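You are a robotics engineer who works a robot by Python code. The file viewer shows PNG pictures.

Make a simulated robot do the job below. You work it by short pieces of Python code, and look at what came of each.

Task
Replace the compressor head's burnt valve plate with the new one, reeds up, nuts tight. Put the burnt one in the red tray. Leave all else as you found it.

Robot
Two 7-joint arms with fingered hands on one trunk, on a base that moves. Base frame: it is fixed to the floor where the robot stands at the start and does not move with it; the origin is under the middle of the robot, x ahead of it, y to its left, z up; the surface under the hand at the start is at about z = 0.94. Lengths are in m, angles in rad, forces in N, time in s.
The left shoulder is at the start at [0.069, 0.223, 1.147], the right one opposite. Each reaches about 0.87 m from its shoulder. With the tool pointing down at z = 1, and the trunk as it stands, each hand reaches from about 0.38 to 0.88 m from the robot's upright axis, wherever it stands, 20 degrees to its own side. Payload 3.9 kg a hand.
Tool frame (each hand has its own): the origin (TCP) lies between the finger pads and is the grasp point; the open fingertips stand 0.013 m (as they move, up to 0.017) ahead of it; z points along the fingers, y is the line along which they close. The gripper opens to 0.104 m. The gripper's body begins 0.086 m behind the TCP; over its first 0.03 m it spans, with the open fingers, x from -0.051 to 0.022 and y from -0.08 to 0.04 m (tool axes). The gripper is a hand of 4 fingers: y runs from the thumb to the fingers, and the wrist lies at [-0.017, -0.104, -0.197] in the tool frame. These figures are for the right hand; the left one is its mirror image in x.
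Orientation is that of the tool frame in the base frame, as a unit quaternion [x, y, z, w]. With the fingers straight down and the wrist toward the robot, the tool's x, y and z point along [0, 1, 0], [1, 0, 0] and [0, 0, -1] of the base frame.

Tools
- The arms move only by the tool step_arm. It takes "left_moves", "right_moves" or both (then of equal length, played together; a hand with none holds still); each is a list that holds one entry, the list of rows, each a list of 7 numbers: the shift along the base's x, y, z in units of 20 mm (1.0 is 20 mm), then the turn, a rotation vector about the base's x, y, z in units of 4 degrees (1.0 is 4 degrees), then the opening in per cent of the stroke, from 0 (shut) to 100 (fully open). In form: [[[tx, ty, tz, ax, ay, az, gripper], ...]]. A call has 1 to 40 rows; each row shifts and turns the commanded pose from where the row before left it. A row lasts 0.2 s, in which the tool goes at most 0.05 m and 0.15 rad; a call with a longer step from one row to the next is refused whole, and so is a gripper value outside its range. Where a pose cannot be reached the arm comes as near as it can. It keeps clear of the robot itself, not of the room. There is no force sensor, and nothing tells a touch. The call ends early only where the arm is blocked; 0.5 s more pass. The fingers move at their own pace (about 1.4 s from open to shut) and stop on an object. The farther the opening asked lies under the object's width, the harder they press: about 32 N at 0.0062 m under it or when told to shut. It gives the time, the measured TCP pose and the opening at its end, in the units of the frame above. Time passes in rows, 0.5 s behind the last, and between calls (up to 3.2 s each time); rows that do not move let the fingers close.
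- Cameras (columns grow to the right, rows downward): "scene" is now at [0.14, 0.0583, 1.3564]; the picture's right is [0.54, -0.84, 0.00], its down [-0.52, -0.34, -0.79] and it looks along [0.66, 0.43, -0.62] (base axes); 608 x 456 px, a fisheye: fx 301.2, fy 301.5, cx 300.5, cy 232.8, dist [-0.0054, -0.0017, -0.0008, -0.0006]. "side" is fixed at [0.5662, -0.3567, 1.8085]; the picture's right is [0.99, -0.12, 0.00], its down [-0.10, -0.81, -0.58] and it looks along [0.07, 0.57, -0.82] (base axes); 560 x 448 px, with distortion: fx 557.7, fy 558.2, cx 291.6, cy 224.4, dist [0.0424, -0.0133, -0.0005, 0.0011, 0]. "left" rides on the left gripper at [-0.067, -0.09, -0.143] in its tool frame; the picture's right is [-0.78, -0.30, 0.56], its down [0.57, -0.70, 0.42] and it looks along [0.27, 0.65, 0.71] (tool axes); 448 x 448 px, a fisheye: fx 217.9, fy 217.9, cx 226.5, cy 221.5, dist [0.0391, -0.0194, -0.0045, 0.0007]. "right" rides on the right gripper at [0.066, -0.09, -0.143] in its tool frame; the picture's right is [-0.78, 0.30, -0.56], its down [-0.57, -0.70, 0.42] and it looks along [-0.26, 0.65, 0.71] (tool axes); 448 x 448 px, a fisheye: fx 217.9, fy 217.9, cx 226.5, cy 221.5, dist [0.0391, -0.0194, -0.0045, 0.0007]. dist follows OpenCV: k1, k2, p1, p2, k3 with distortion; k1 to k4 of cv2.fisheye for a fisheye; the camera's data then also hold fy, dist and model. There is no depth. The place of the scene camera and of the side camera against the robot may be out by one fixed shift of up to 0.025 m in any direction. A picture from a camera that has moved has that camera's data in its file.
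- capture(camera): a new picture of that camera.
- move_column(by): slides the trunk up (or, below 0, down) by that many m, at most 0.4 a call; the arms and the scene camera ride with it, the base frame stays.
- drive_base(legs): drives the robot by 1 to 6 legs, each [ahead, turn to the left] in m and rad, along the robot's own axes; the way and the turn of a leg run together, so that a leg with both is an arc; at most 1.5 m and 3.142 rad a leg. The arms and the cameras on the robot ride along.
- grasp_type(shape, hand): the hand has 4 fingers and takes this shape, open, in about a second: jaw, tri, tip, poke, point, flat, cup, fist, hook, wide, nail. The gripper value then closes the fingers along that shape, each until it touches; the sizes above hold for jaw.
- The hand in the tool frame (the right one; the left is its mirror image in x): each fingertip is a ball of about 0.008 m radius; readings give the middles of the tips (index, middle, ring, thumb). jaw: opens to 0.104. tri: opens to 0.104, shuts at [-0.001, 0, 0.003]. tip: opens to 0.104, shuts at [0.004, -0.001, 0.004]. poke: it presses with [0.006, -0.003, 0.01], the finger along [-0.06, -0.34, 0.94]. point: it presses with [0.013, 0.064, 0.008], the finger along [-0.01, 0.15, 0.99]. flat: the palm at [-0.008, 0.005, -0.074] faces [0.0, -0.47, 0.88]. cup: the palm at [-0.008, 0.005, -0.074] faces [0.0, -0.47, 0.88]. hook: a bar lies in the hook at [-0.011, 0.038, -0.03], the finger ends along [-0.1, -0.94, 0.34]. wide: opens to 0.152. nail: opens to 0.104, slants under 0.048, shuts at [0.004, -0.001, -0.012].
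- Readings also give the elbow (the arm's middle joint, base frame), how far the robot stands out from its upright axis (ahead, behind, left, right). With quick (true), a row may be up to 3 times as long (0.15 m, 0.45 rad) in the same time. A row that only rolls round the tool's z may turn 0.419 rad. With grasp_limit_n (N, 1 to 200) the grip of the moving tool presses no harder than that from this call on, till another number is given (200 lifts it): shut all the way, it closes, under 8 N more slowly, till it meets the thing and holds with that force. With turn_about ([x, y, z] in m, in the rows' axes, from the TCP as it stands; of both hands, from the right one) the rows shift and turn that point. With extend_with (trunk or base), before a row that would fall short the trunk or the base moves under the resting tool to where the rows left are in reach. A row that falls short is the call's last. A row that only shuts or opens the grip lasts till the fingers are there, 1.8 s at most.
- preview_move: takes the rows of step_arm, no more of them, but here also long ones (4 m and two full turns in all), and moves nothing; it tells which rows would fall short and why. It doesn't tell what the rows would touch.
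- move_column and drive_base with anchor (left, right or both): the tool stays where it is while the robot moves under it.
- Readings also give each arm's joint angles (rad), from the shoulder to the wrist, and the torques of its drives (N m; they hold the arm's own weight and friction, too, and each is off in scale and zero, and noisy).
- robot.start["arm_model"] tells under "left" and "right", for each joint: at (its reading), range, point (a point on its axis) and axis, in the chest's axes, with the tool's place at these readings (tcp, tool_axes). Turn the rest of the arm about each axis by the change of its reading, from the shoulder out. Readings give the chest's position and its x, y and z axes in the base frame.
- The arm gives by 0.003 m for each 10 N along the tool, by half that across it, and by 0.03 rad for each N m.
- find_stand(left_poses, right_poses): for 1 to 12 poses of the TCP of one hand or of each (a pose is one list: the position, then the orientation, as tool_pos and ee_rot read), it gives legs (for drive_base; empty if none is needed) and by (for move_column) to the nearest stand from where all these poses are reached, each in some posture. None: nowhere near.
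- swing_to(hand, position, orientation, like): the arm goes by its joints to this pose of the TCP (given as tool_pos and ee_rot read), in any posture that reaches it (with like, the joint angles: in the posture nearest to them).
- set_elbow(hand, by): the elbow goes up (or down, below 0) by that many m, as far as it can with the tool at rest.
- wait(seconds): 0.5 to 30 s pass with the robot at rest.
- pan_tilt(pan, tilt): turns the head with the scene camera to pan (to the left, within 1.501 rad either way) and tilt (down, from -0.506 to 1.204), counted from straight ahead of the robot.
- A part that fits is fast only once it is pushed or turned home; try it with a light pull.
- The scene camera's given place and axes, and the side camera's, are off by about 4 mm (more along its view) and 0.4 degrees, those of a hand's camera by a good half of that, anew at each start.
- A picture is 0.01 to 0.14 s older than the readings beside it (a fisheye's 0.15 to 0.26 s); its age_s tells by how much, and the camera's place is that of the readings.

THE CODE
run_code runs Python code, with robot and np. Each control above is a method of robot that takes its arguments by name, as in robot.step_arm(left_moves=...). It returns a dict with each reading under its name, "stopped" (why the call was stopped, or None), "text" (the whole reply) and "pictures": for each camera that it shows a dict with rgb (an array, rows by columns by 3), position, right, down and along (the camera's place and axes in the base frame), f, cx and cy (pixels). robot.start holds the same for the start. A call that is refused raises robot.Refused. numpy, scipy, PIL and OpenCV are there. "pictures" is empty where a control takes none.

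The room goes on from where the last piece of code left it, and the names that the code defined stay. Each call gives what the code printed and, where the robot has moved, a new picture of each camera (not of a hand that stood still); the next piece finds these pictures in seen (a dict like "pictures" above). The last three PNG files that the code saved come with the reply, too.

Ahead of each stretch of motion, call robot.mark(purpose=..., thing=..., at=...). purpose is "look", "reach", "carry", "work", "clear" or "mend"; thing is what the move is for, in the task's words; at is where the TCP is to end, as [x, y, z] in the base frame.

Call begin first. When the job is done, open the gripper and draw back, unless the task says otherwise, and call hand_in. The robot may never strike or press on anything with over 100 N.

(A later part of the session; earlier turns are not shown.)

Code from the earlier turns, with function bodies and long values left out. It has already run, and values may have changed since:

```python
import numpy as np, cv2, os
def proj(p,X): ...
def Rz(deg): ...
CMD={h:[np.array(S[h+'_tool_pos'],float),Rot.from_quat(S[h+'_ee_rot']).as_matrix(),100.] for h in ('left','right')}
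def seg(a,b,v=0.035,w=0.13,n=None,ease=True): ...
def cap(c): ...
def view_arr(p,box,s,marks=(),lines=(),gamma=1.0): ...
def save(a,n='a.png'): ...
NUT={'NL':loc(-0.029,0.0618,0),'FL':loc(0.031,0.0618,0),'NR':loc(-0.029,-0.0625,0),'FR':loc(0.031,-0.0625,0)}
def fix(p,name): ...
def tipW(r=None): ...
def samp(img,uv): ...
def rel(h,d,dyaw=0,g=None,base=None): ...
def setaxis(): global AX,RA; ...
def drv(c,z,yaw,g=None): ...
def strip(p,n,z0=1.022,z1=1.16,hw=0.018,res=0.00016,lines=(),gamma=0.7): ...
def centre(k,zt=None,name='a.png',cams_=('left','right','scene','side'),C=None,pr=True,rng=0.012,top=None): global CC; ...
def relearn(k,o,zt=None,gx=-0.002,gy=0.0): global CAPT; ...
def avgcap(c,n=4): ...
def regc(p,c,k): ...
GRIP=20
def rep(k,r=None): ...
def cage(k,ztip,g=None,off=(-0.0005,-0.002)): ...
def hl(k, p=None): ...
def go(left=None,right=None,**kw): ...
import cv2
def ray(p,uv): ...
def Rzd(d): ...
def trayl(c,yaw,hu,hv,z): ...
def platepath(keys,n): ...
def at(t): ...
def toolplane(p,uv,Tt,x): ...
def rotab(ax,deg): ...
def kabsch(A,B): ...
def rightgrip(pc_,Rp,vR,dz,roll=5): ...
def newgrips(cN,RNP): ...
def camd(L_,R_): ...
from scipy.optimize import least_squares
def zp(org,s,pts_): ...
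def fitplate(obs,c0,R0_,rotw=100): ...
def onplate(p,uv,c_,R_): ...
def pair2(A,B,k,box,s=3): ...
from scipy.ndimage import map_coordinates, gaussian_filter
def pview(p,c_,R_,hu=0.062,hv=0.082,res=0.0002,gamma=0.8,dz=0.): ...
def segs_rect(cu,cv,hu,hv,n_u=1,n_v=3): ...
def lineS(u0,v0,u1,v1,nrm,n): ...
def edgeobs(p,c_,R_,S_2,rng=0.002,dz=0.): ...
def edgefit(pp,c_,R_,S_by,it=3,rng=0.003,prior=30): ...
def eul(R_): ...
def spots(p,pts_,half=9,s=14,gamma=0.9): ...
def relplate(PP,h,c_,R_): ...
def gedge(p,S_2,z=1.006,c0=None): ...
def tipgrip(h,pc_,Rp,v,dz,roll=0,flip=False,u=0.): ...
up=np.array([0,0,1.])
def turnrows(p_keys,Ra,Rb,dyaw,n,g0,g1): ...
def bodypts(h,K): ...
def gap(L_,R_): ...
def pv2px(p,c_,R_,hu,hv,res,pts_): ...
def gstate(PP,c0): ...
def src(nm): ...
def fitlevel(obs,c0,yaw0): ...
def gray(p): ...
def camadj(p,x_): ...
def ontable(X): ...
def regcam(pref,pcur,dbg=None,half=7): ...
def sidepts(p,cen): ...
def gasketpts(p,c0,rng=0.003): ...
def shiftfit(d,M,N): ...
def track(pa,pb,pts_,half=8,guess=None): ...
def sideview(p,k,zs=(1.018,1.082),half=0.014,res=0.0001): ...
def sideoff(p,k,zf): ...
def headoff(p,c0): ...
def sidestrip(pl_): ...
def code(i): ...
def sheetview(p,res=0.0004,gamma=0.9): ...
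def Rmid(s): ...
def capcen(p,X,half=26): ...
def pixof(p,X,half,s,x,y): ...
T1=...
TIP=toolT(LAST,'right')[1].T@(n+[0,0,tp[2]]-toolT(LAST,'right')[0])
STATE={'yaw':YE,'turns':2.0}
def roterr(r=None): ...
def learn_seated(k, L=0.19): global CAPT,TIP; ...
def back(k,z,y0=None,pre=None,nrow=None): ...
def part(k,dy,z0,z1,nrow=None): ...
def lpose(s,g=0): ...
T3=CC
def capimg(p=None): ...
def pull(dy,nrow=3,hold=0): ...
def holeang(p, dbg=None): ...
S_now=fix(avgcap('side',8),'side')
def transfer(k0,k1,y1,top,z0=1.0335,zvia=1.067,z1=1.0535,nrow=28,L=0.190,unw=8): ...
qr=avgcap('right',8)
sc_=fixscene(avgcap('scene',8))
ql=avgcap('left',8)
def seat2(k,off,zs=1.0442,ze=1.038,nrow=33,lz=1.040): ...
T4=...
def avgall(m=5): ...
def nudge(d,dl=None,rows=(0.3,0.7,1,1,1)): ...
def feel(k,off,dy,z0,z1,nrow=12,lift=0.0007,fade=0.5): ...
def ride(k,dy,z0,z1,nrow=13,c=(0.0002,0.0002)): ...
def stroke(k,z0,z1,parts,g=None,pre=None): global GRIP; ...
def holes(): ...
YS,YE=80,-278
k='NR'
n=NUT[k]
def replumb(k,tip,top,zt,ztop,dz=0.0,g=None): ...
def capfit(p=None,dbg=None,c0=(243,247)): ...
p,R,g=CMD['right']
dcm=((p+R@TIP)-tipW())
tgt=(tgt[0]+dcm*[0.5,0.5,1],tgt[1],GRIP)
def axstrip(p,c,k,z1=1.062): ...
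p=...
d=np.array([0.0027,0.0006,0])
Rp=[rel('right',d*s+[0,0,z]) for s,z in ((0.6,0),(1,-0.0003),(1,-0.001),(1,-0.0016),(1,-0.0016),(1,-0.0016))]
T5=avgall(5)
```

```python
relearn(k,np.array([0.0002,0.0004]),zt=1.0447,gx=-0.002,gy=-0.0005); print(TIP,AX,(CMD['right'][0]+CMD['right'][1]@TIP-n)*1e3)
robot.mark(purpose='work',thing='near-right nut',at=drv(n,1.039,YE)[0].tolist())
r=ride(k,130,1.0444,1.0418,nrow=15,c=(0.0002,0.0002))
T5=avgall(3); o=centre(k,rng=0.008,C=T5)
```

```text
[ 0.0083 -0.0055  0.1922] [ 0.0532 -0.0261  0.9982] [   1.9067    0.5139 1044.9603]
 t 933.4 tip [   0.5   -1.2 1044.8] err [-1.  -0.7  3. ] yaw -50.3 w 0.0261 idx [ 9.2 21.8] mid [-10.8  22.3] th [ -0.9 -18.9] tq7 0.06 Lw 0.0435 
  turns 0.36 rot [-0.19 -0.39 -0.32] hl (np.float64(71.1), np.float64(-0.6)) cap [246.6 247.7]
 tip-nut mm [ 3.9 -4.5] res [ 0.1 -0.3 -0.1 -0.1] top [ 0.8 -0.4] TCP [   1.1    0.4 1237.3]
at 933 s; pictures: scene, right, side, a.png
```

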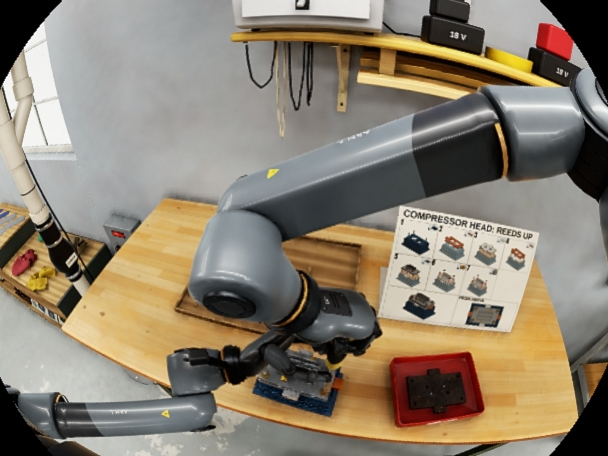

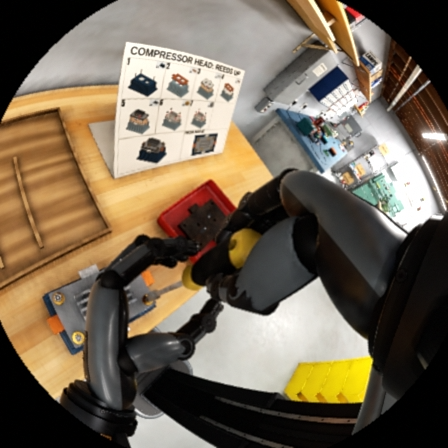

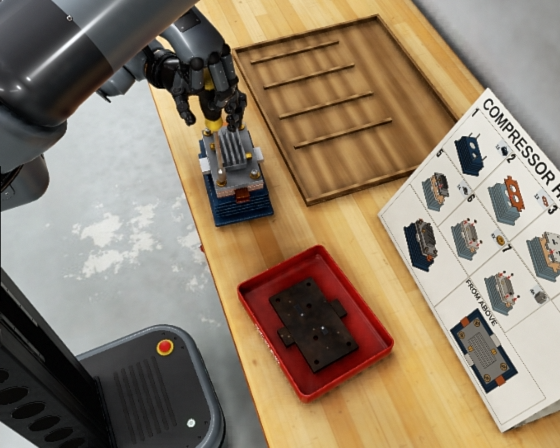

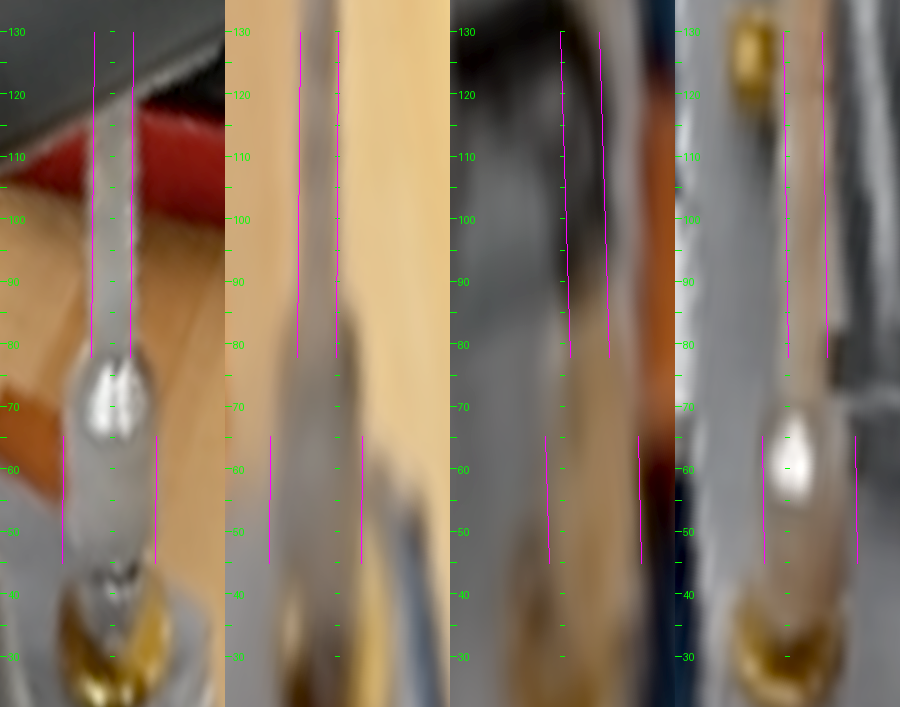

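```python
robot.mark(purpose='mend',thing='near-right nut',at=rel('right',[0,0,0.005])[0].tolist())
r=go(right=[rel('right',[0,0,z]) for z in (0.002,0.004,0.005,0.005,0.005)]); rep(k); print(np.round(roterr(),2))
T5=avgall(5); o=centre(k,rng=0.008,C=T5); print(hl(k),capfit())
def hs(k,p=None):
    q=regc(fix(avgcap('side',4),'side') if p is None else p,'side',k); n=NUT[k]; d=n-q['position']; e=np.cross(d,[0,0,1.]); e/=np.linalg.norm(e)
    zz=np.arange(1.046,1.09,0.0003); ss=np.arange(-0.009,0.009,0.0003); S,Z=np.meshgrid(ss,zz)
    V=samp(q['rgb'].astype(float).min(2),proj(q,n+S.reshape(-1,1)*e+np.c_[0*Z.ravel(),0*Z.ravel(),Z.ravel()])).reshape(S.shape)
    Wt=np.clip(V-(0.6*V.max()+0.4*np.median(V)),0,None); return round((Wt*Z).sum()/Wt.sum()*1e3-1000,1),round((Wt*S).sum()/Wt.sum()*1e3,1)
print(hs(k,T5['side']))
```

```text
t 934.6 tip [   1.2   -1.  1046.8] err [ 0.2 -0.8  0. ] yaw -50.2 w 0.027 idx [ 9.2 21.8] mid [-10.8  22.3] th [  0.4 -19.9] tq7 0.06 Lw 0.0435 
[-0.12 -0.24 -0.22]
 tip-nut mm [ 4.5 -4.3] res [-0.3 -0.4  0.2 -0.5] top [ 2.  -1.2] TCP [   2.3    0.3 1239.3]
(np.float64(73.3), np.float64(-1.5)) (array([245.9523, 248.1126]), np.float64(0.4265605765386478))
(np.float64(63.4), np.float64(1.8))
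at 935 s; pictures: scene, side, a.png
```

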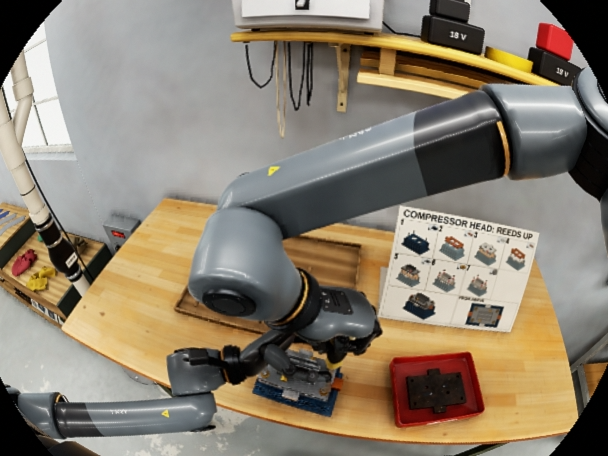

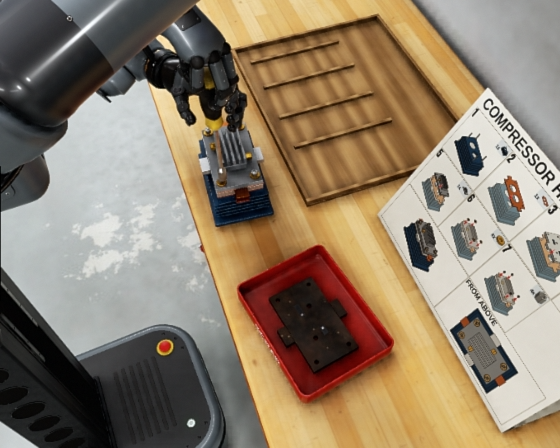

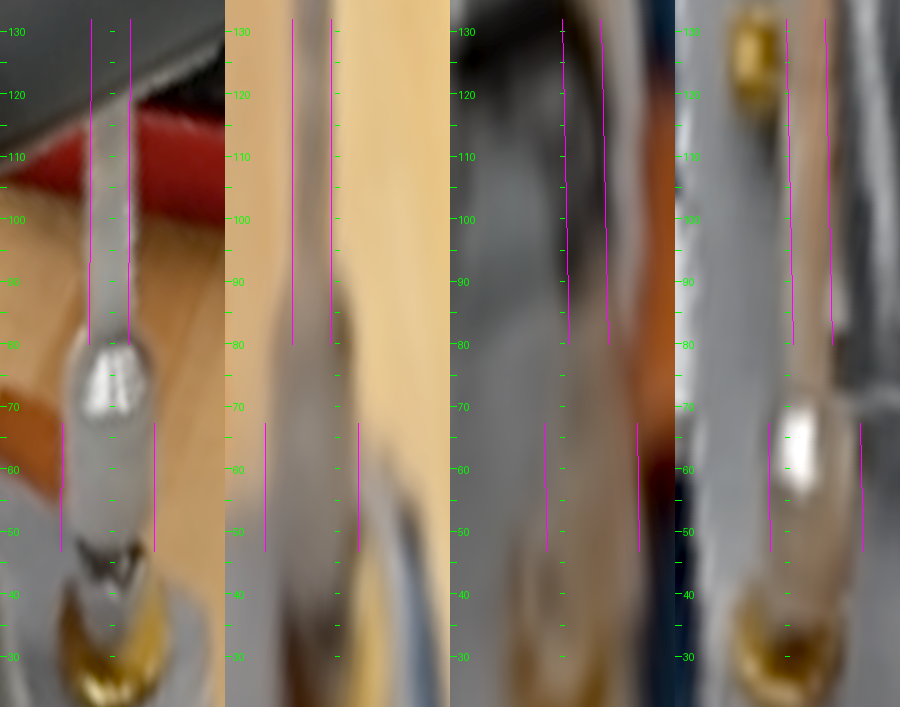

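```python
relearn(k,np.array([0.0043,-0.0043]),zt=1.0468,gx=-0.0015,gy=0.0005); print(TIP,AX)
y0=STATE['yaw']; p,R,g=CMD['right']; dcm=((p+R@TIP)-tipW()); tgt=drv(n+[0.0002,0.0002,0],1.0460,y0); tgt=(tgt[0]+dcm*[0.5,0.5,1],tgt[1],GRIP)
Rp=seg((p,R,g),tgt,n=4); Rp=[(a+up*h,b,c) for (a,b,c),h in zip(Rp,(0.0005,0.0008,0.0006,0))]+[tgt]*2
robot.mark(purpose='reach',thing='near-right nut',at=tgt[0].tolist())
r=go(right=Rp); rep(k)
T5=avgall(5); o=centre(k,C=T5,rng=0.006); print(hl(k),hs(k,T5['side']),capfit())
```

```text
[ 0.0085 -0.001   0.1924] [ 0.0521 -0.0079  0.9986]
 t 935.9 tip [   0.5    1.5 1047.4] err [0.2 1.  1.5] yaw -50.0 w 0.0273 idx [ 8.8 21.5] mid [-10.8  22.3] th [  0.4 -19.9] tq7 0.07 Lw 0.0435 
 tip-nut mm [ 2.5 -3.3] res [ 1.  -0.4 -0.6  0. ] top [ 2.5 -1.5] TCP [   0.8    3.2 1240. ]
(np.float64(70.5), np.float64(-2.0)) (np.float64(66.0), np.float64(0.7)) (array([245.8046, 248.4159]), np.float64(0.46733368405105674))
at 936 s; pictures: scene, side, a.png
```

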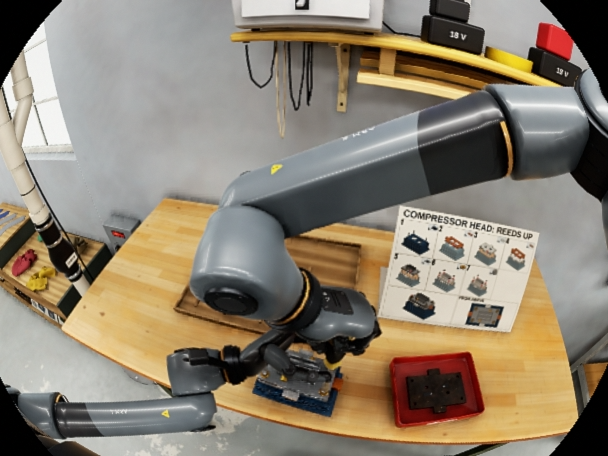

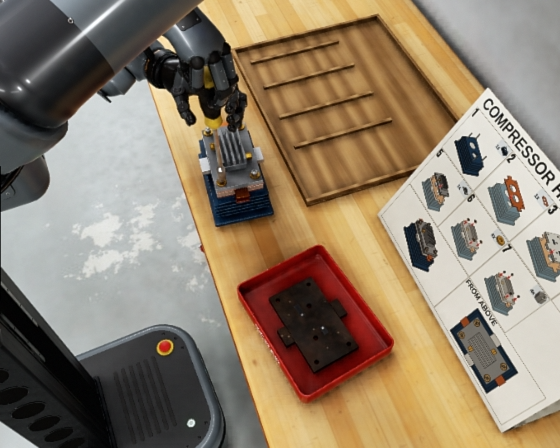

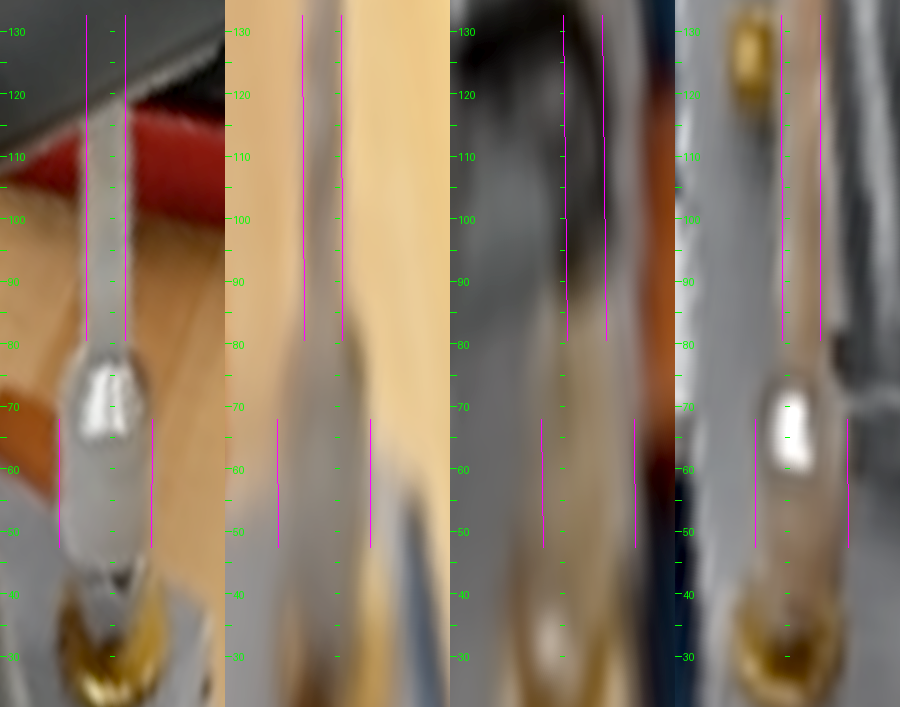

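```python
RPREV=T5['right']
d=np.array([-0.0022,0.0024,0])
Rp=[rel('right',d*s+[0,0,z]) for s,z in ((0.6,0),(1,-0.0002),(1,-0.0008),(1,-0.001),(1,-0.001),(1,-0.001))]
r=go(right=Rp); rep(k)
T5=avgall(5); o=centre(k,C=T5,rng=0.006); print(hl(k),hs(k,T5['side']),capfit())
save(np.hstack([view_arr(p,(135,255,215,315),8,gamma=0.7) for p in (RPREV,T5['right'])]),'b.png')
```

```text
t 937.2 tip [  -1.1    3.1 1045.6] err [0.3 0.5 0.7] yaw -50.0 w 0.0273 idx [ 8.8 21.5] mid [-10.8  22.3] th [  0.4 -19.9] tq7 0.08 Lw 0.0435 
 tip-nut mm [0.6 0.3] res [ 0.6 -0.  -0.3  0.2] top [-0.  -0.1] TCP [  -1.3    5.1 1238.2]
(np.float64(64.9), np.float64(-2.2)) (np.float64(66.9), np.float64(-1.8)) (array([245.7821, 248.5549]), np.float64(0.4340848958383861))
at 937 s; pictures: scene, side, a.png, b.png
```

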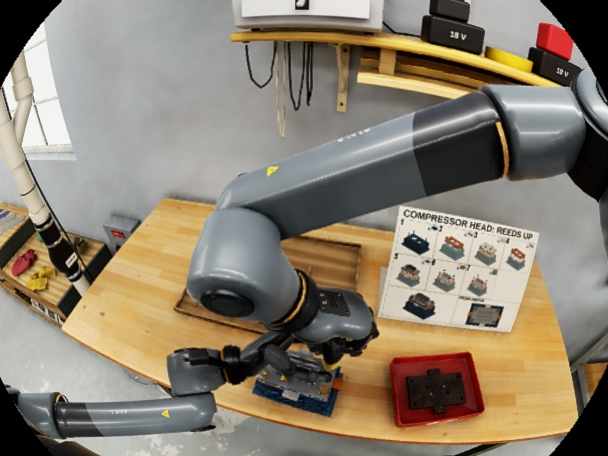

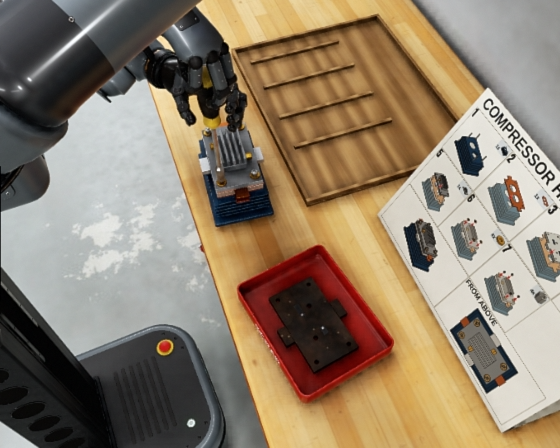

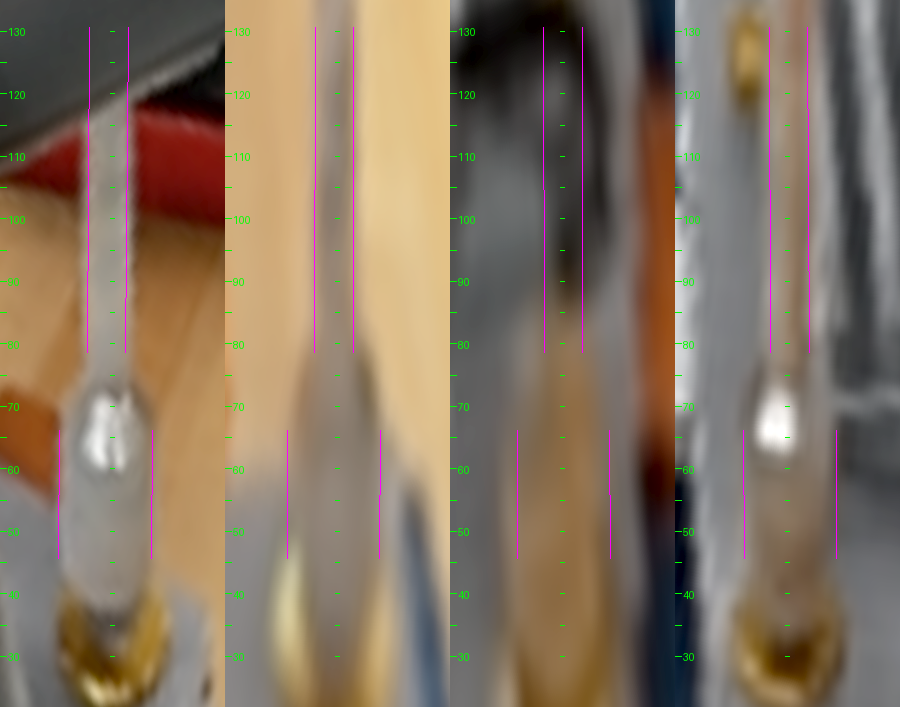

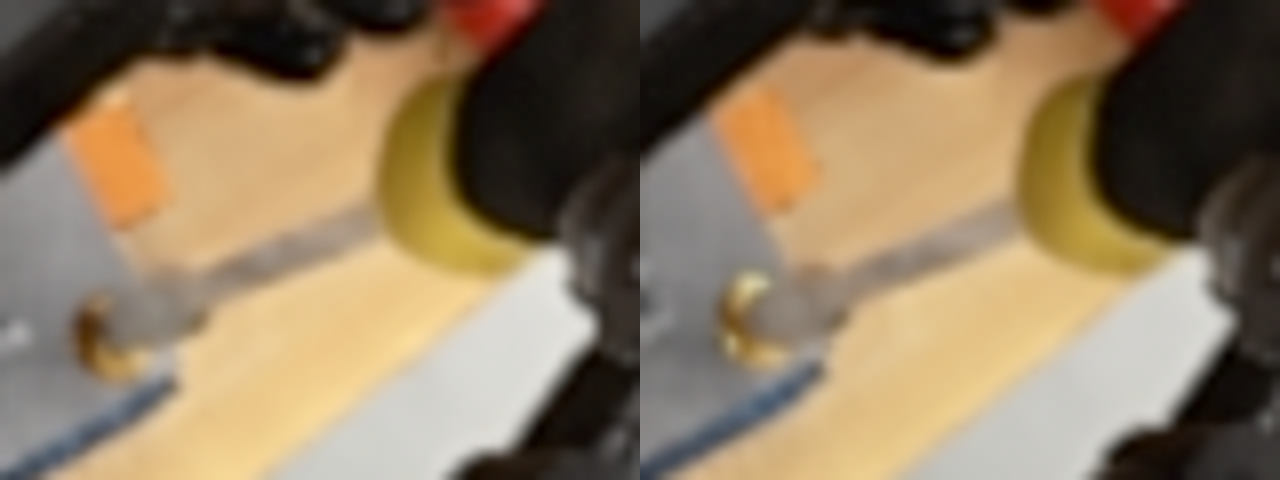

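```python
def twist(k,dy,piv,dz0,dz1,nrow=9,pre=(0,0)):
    p,R,g=CMD['right']; n=NUT[k]; c=n+[piv[0],piv[1],0]; p=p+[pre[0],pre[1],0]; c=c+[pre[0],pre[1],0]
    Rp=[(p+up*dz0*s,R,g) for s in ((0.35,0.75,1) if dz0 else ())]
    for i in range(1,nrow+1):
        s=i/nrow; a=0.2; e=(s*s/(2*a) if s<a else (s-a/2 if s<1-a else 1-a-(1-s)**2/(2*a)))/(1-a); Q=Rz(-dy*e)
        Rp.append((c+Q@(p-c)+up*(dz0+(dz1-dz0)*e),Q@R,g))
    r=go(right=Rp,quick=True); STATE['yaw']-=dy; STATE['turns']+=dy/360; rep(k); print('  turns %.2f'%STATE['turns'],'rot',np.round(roterr(),2),'hl',hl(k),'hs',hs(k),'cap',np.round(capfit()[0],1)); return r
tcm=(CMD['right'][0]+CMD['right'][1]@TIP-n); print(tcm*1e3)
piv=tcm[:2]+0.5*np.array([0.0017,-0.0028])
robot.mark(purpose='work',thing='near-right nut',at=rel('right',[0,0,-0.003])[0].tolist())
r=twist(k,75,piv,-0.0022,-0.0028,pre=(-0.0002,0))
T5=avgall(4); o=centre(k,C=T5,rng=0.008)
```

```text
[  -2.4962    3.2145 1044.9785]
 t 940.1 tip [  -0.     2.7 1044.9] err [-0.1 -0.4  2.8] yaw -125.4 w 0.0262 idx [ 8.5 21.4] mid [-10.8  22.3] th [  0.2 -18.8] tq7 0.0 Lw 0.0435 
  turns 0.57 rot [ 0.02 -0.25 -0.42] hl (np.float64(65.3), np.float64(-2.2)) hs (np.float64(65.7), np.float64(-0.7)) cap [246.7 247.5]
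 tip-nut mm [ 1.8 -3.6] res [2.1 0.4 0.2 0.4] top [-1.8  0.5] TCP [   0.7    2.2 1237.5]
at 940 s; pictures: scene, right, side, a.png
```

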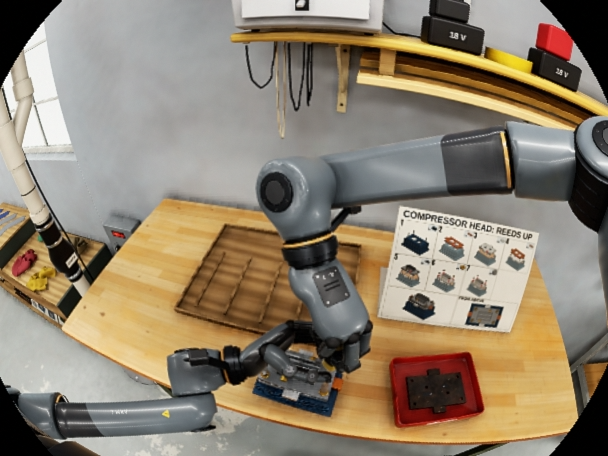

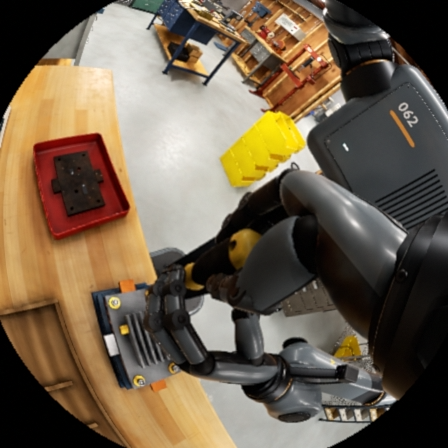

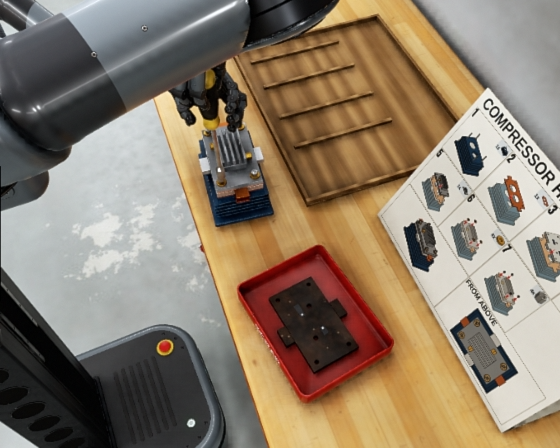

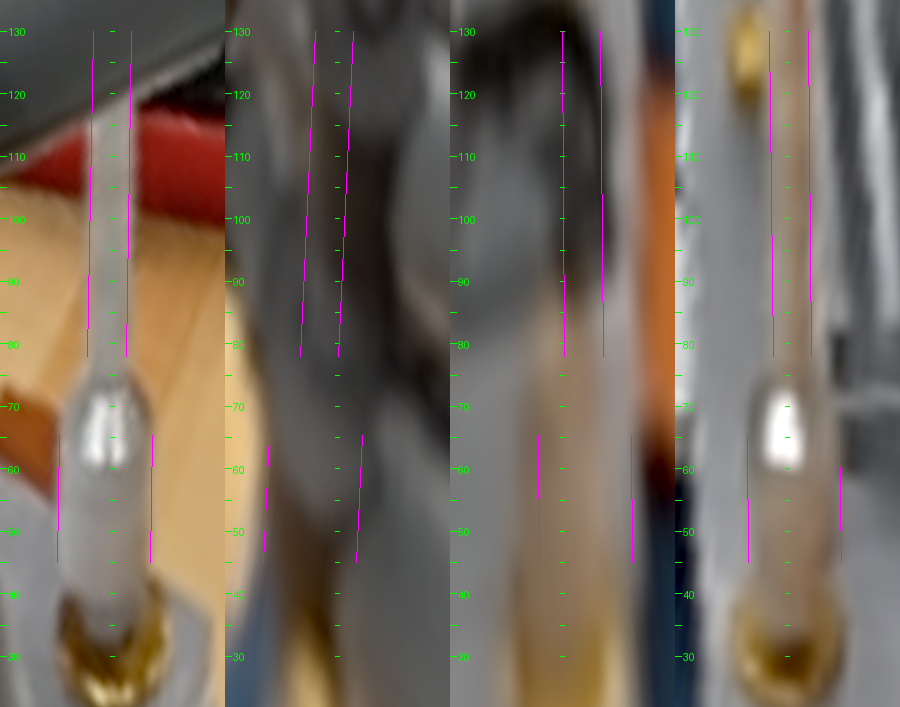

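```python
r=twist(k,STATE['yaw']-YE,piv+[-0.0002,0],0,-0.0004,nrow=15)
T5=avgall(4); o=centre(k,C=T5,rng=0.008,cams_=('left','right','side'))
```

```text
t 943.6 tip [  -3.     0.6 1044.6] err [ 0.9 -0.1  2.9] yaw 81.8 w 0.026 idx [ 8.5 21.4] mid [-10.8  22.3] th [  0.2 -18.8] tq7 0.05 Lw 0.0435 
  turns 0.99 rot [ 0.14  0.48 -0.26] hl (np.float64(64.8), np.float64(1.1)) hs (np.float64(63.5), np.float64(-3.1)) cap [244.7 247.6]
 tip-nut mm [-0.6 -1.2] res [-0.4  0.2 -0.2] top [-2.1 -0.7] TCP [  -2.9   -0.1 1237.2]
at 944 s; pictures: scene, right, side, a.png
```

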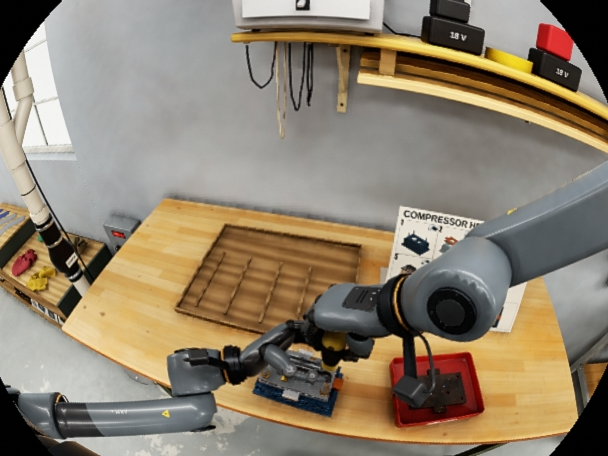

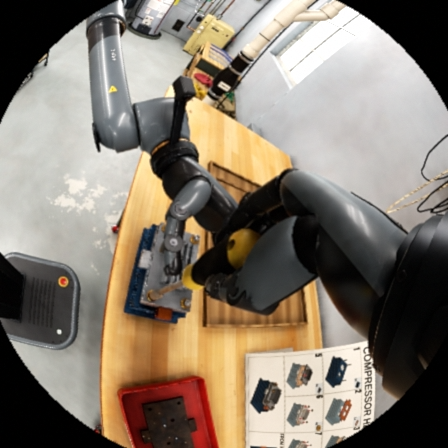

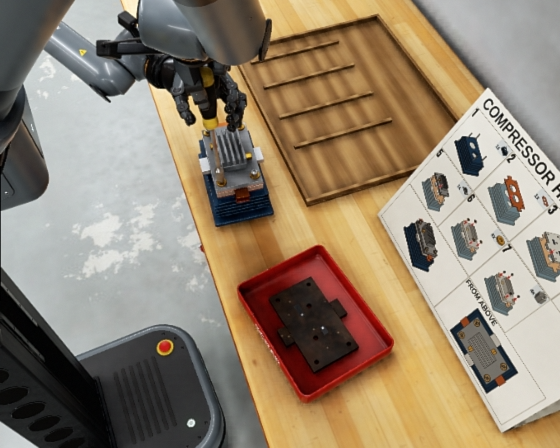

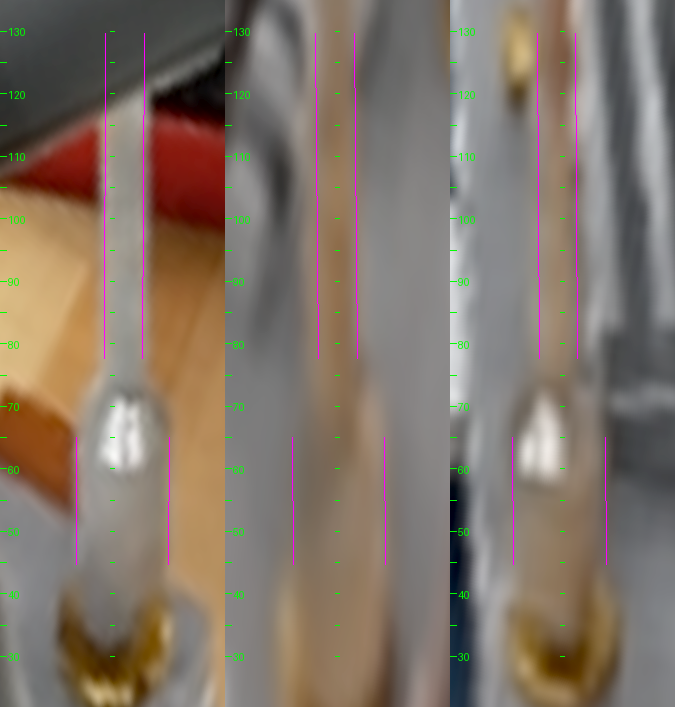

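```python
STATE['turns']=0.65
robot.mark(purpose='work',thing='near-right nut',at=drv(n,1.040,YE)[0].tolist())
ok=back(k,1.0432,pre=(0.0015,0.0003))
T5=avgall(5); o=centre(k,C=T5,rng=0.006,cams_=('left','right','scene'))
```

```text
t 955.1 tip [  -0.3   -0.9 1043.6] err [-0.  -0.4  0.4] yaw 79.8 w 0.0249 idx [ 9.1 23.3] mid [-10.5  17.7] th [ -0.1 -17.6] tq7 0.07 Lw 0.0428 
  hl (np.float64(66.0), np.float64(-0.1)) cap [241. 240.] rot [-0.16  0.08 -0.21]
 tip-nut mm [ 0.1 -1.1] res [ 0.1  0.1 -0.3] top [-2.7 -1.5] TCP [  -0.5   -0.3 1233.7]
at 955 s; pictures: scene, right, side, a.png
```

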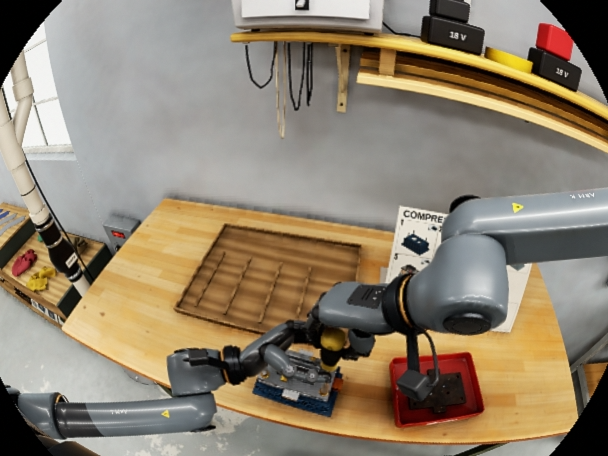

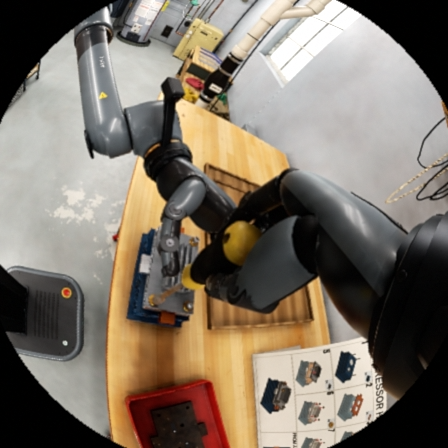

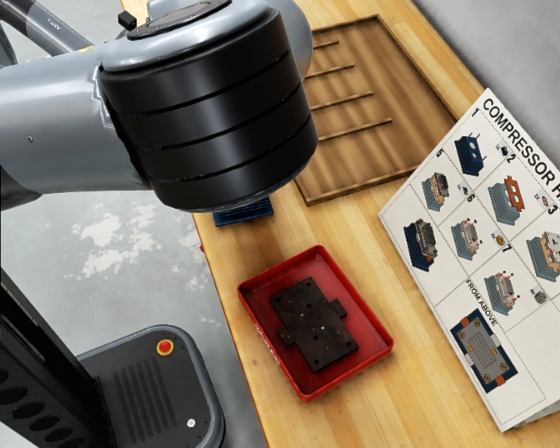

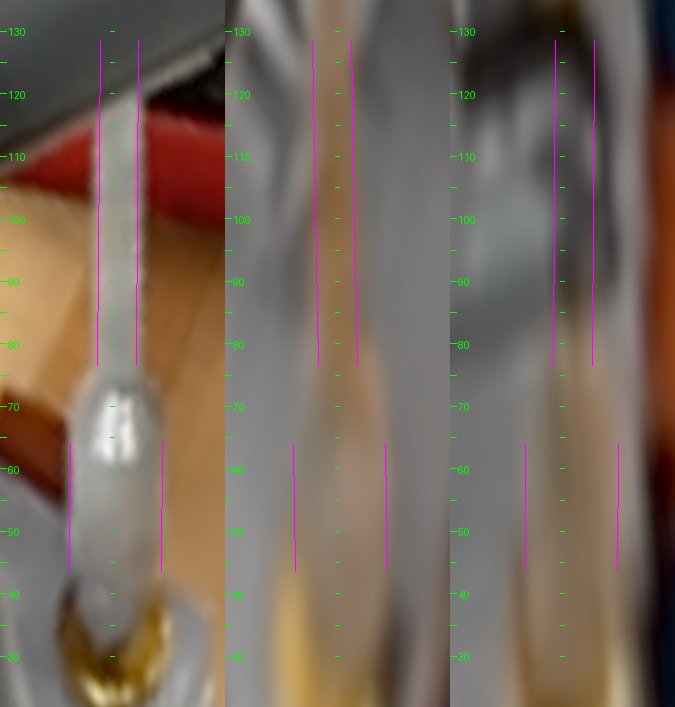

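```python
relearn(k,np.array([0.0001,-0.0011]),zt=1.0440,gx=0.0015,gy=0.0003); print(TIP,AX)
r=ride(k,130,1.0434,1.0412,nrow=15,c=(0.0002,-0.0003)); print(hs(k))
T5=avgall(3); o=centre(k,rng=0.008,C=T5,cams_=('left','right','side'))
```

```text
[-0.0009 -0.0067  0.1896] [-0.0128 -0.037   0.9992]
 t 958.4 tip [  -0.6    1.3 1043.9] err [-2.1  1.   2.7] yaw -50.3 w 0.0249 idx [ 9.1 23.3] mid [-11.8  17. ] th [ -0.1 -17.6] tq7 0.04 Lw 0.0428 
  turns 1.01 rot [ 0.17 -0.39 -0.22] hl (np.float64(66.6), np.float64(-2.3)) cap [241.5 239.7]
(np.float64(64.1), np.float64(1.2))
 tip-nut mm [ 3.4 -0. ] res [ 0.  -0.4 -0.2] top [ 3.8 -3.9] TCP [  -3.2   -0.  1233.6]
at 958 s; pictures: scene, right, side, a.png
```

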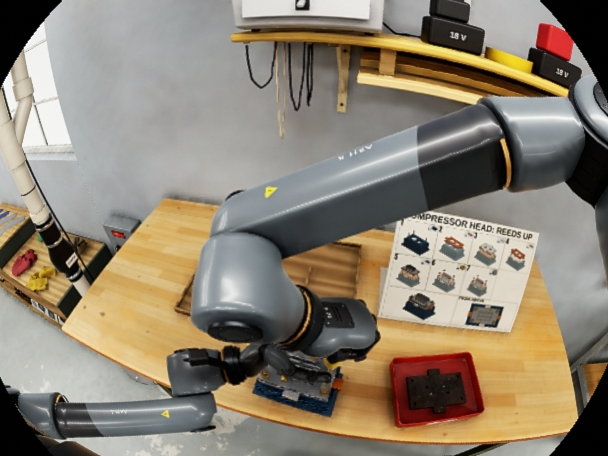

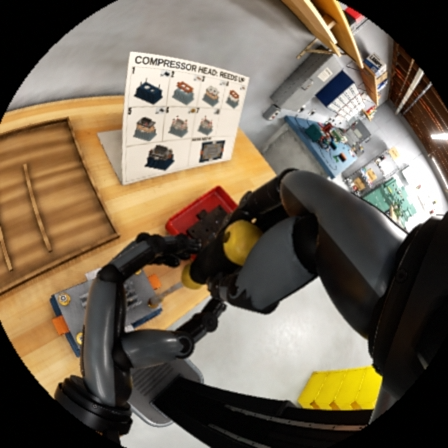

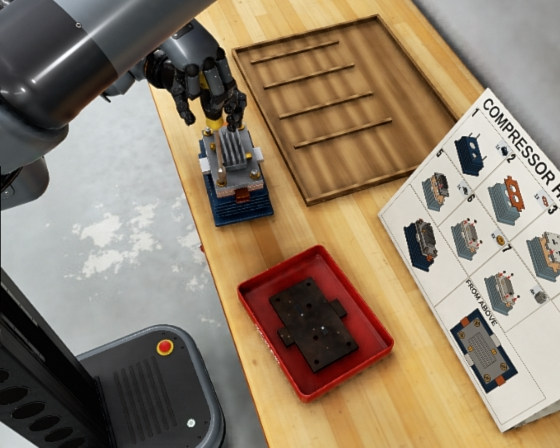

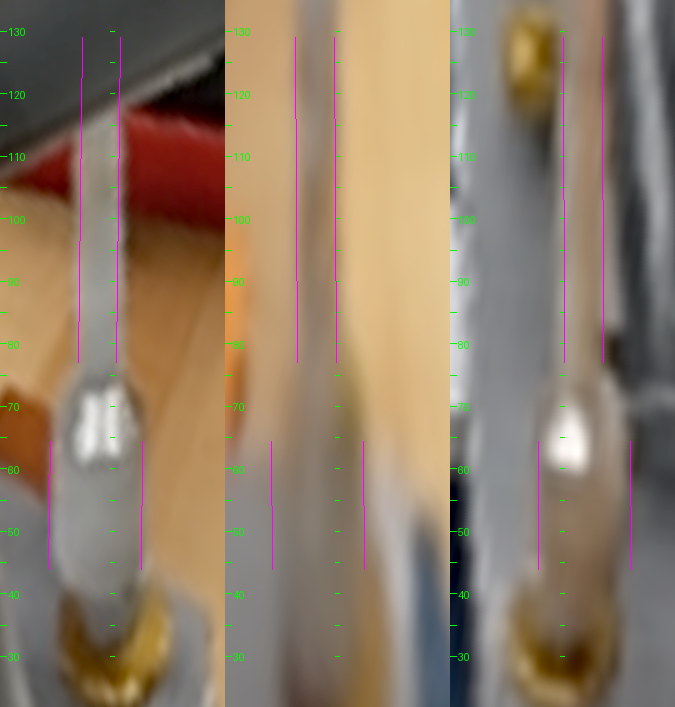

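```python
d=np.array([-0.0033,-0.0002,0])
Rp=[rel('right',d*s+[0,0,z]) for s,z in ((0,0.0025),(0.2,0.0045),(0.7,0.005),(1,0.0047),(1,0.0042),(1,0.0042),(1,0.0042))]
robot.mark(purpose='mend',thing='near-right nut',at=Rp[-1][0].tolist())
r=go(right=Rp); rep(k)
T5=avgall(5); o=centre(k,C=T5,rng=0.006,cams_=('left','right','side')); print(hl(k),hs(k,T5['side']),capfit())
```

```text
t 959.8 tip [  -1.9   -0.5 1046.5] err [ 0.6 -0.3  1.1] yaw -50.2 w 0.0248 idx [ 9.1 23.3] mid [-11.8  17. ] th [ -0.1 -17.6] tq7 0.09 Lw 0.0428 
 tip-nut mm [ 0.7 -4.4] res [ 0.  -0.2 -0.1] top [ 0.1 -3.1] TCP [  -3.8   -1.5 1236.2]
(np.float64(69.1), np.float64(1.0)) (np.float64(63.8), np.float64(-2.7)) (array([240.8192, 239.6943]), np.float64(0.4347892359969096))
at 960 s; pictures: scene, side, a.png
```

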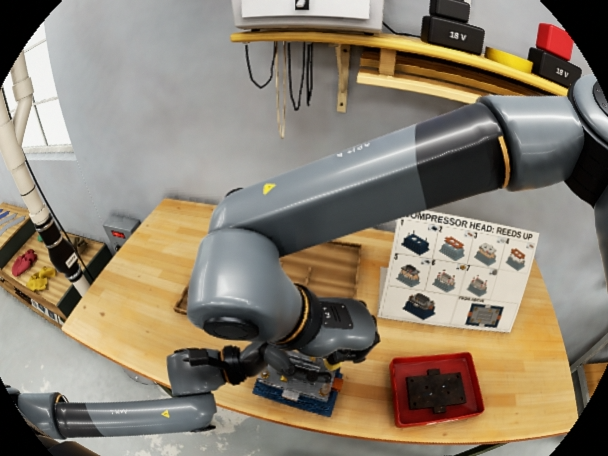

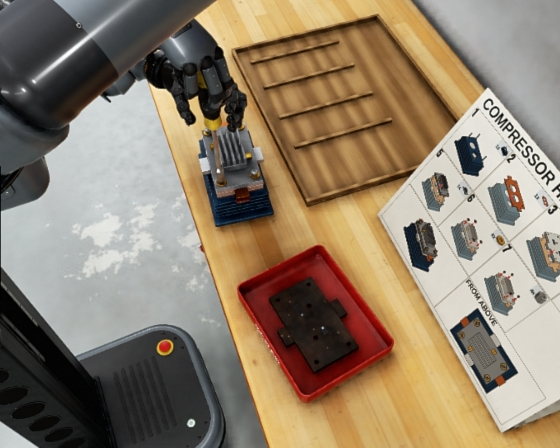

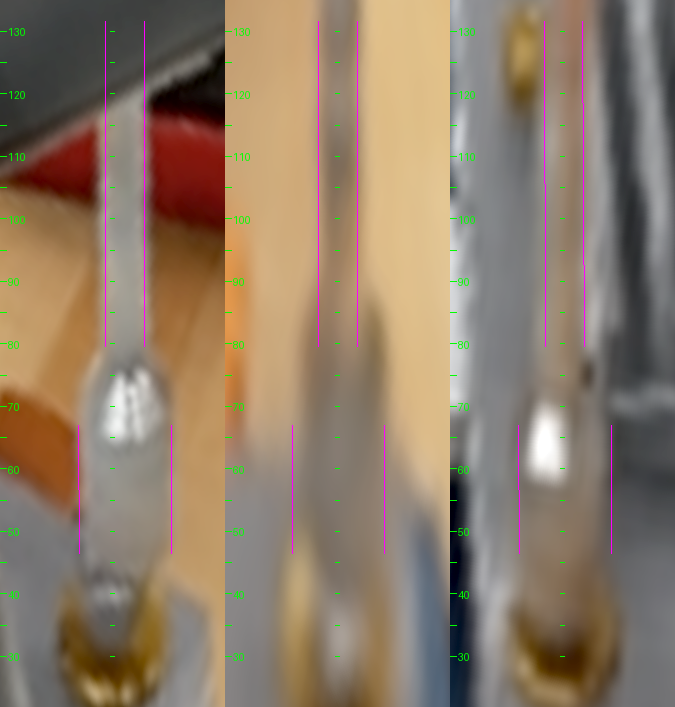

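```python
d=np.array([0.0002,0.0036,0])
Rp=[rel('right',d*s+[0,0,z]) for s,z in ((0.6,0),(1,-0.0002),(1,-0.0008),(1,-0.0013),(1,-0.0013),(1,-0.0013))]
robot.mark(purpose='reach',thing='near-right nut',at=Rp[-1][0].tolist())
r=go(right=Rp); rep(k)
T5=avgall(5); o=centre(k,C=T5,rng=0.006,cams_=('left','right','side')); print(hl(k),hs(k,T5['side']),capfit())
```

```text
t 961.1 tip [  -1.7    3.4 1044.2] err [0.6 0.  0.1] yaw -50.2 w 0.0248 idx [ 9.1 23.3] mid [-11.8  17. ] th [ -0.1 -17.6] tq7 0.13 Lw 0.0428 
 tip-nut mm [-0.   0.7] res [-0.   0.1  0.1] top [ 1.4 -0.5] TCP [  -3.6    2.4 1233.9]
(np.float64(64.7), np.float64(-0.4)) (np.float64(66.3), np.float64(-2.3)) (array([240.7907, 239.6529]), np.float64(0.4243893472117016))
at 961 s; pictures: scene, right, side, a.png
```

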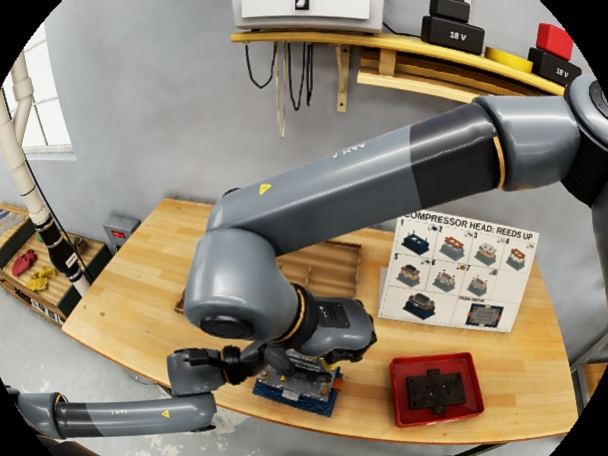

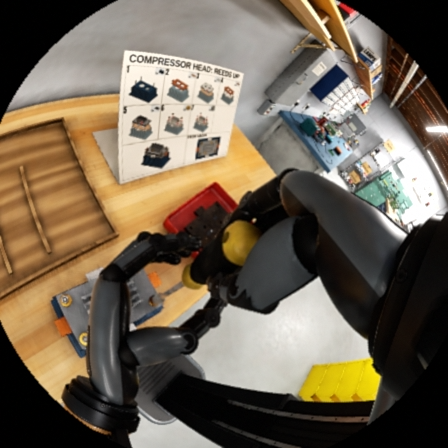

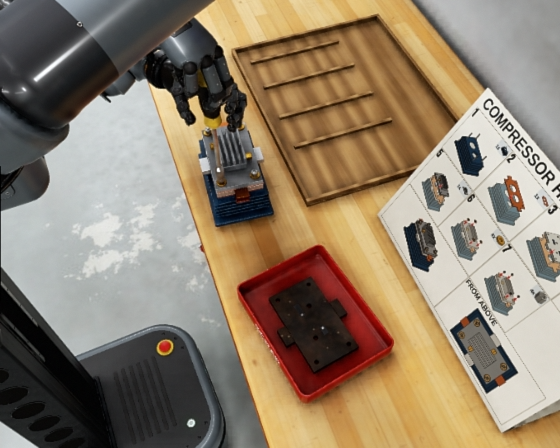

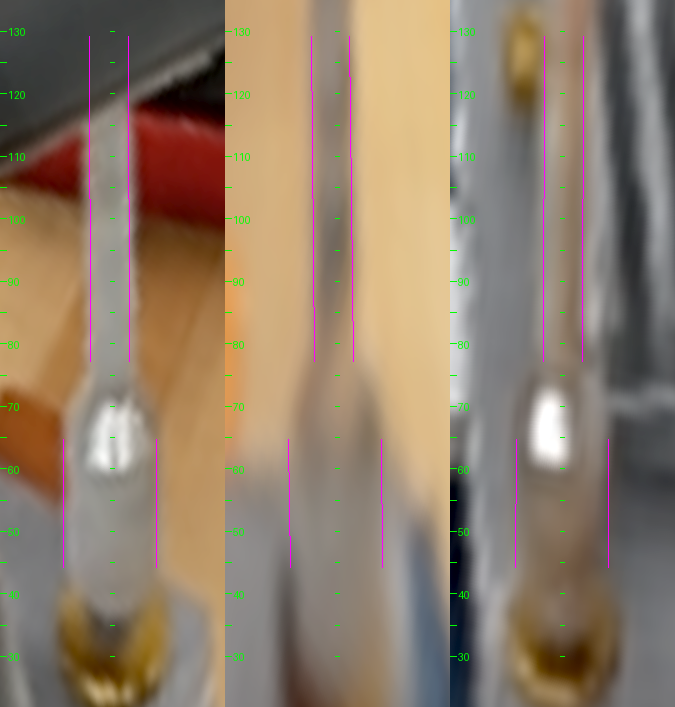

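```python
piv=np.array([-0.0010,0.0026])
robot.mark(purpose='work',thing='near-right nut',at=rel('right',[0,0,-0.0033])[0].tolist())
r=twist(k,90,piv,-0.0019,-0.0033,nrow=12,pre=(0.0002,-0.0005))
T5=avgall(4); o=centre(k,C=T5,rng=0.008,cams_=('left','side'))
```

```text
t 964.5 tip [   0.3    1.4 1042.4] err [ 0.1 -1.8  1.6] yaw -140.0 w 0.0248 idx [ 9.1 23.3] mid [-11.8  17. ] th [ -0.1 -17.6] tq7 0.03 Lw 0.0428 
  turns 1.26 rot [-0.26 -0.14  0.05] hl (np.float64(65.5), np.float64(-1.7)) hs (np.float64(64.4), np.float64(-0.8)) cap [241.4 238.6]
 tip-nut mm [1.2 1. ] res [-0. -0.] top [-0.2 -3.4] TCP [  -0.9    3.6 1232.1]
at 964 s; pictures: scene, right, side, a.png
```

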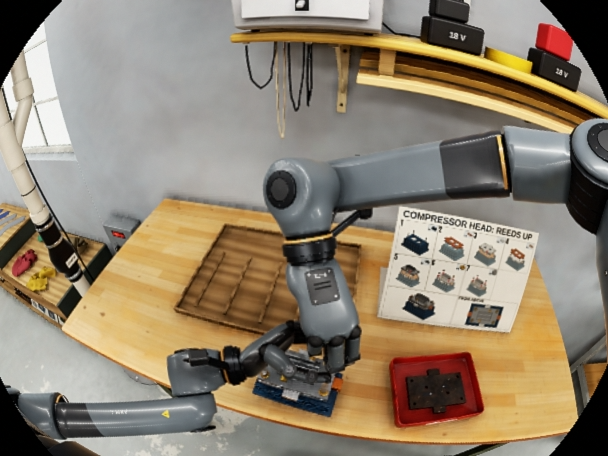

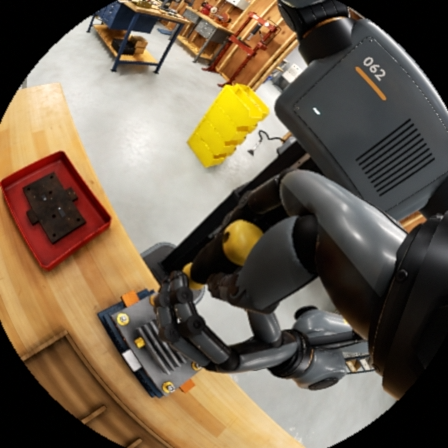

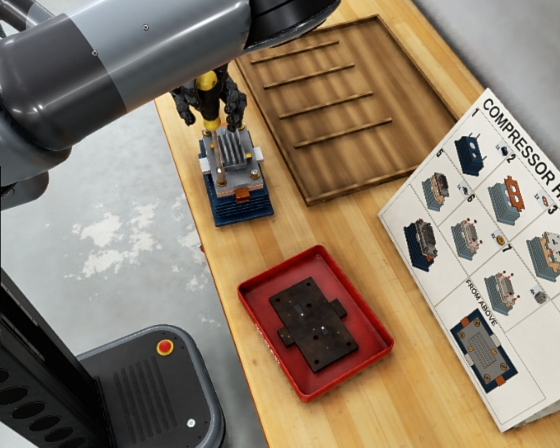

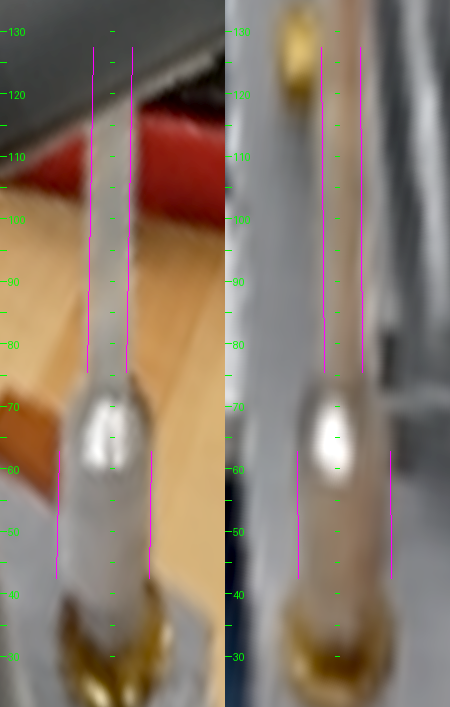

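```python
NRH=[(STATE['turns'],T5['left'],T5['side'])]
r=twist(k,STATE['yaw']-YE,piv+[0.0002,-0.0005],0,-0.0008,nrow=16)
T5=avgall(8); o=centre(k,C=T5,rng=0.008,cams_=('left','right','side')); NRH.append((STATE['turns'],T5['left'],T5['side']))
save(np.hstack([axstrip(a[1],'left',k,z1=1.075) for a in NRH]+[axstrip(a[2],'side',k,z1=1.075) for a in NRH]),'b.png')
```

```text
t 968.0 tip [  -2.4    0.6 1043.3] err [-1.4  0.1  3.3] yaw 81.6 w 0.0242 idx [ 9.2 24.7] mid [-11.8  17. ] th [ -0.1 -17.6] tq7 0.04 Lw 0.0428 
  turns 1.64 rot [ 0.03  0.34 -0.37] hl (np.float64(63.6), np.float64(0.2)) hs (np.float64(64.6), np.float64(-2.8)) cap [241.7 238. ]
 tip-nut mm [-0.7 -0.5] res [-0.1  0.  -0.1] top [-1.7  0. ] TCP [   0.2   -0.  1233. ]
at 968 s; pictures: scene, right, side, a.png, b.png
```

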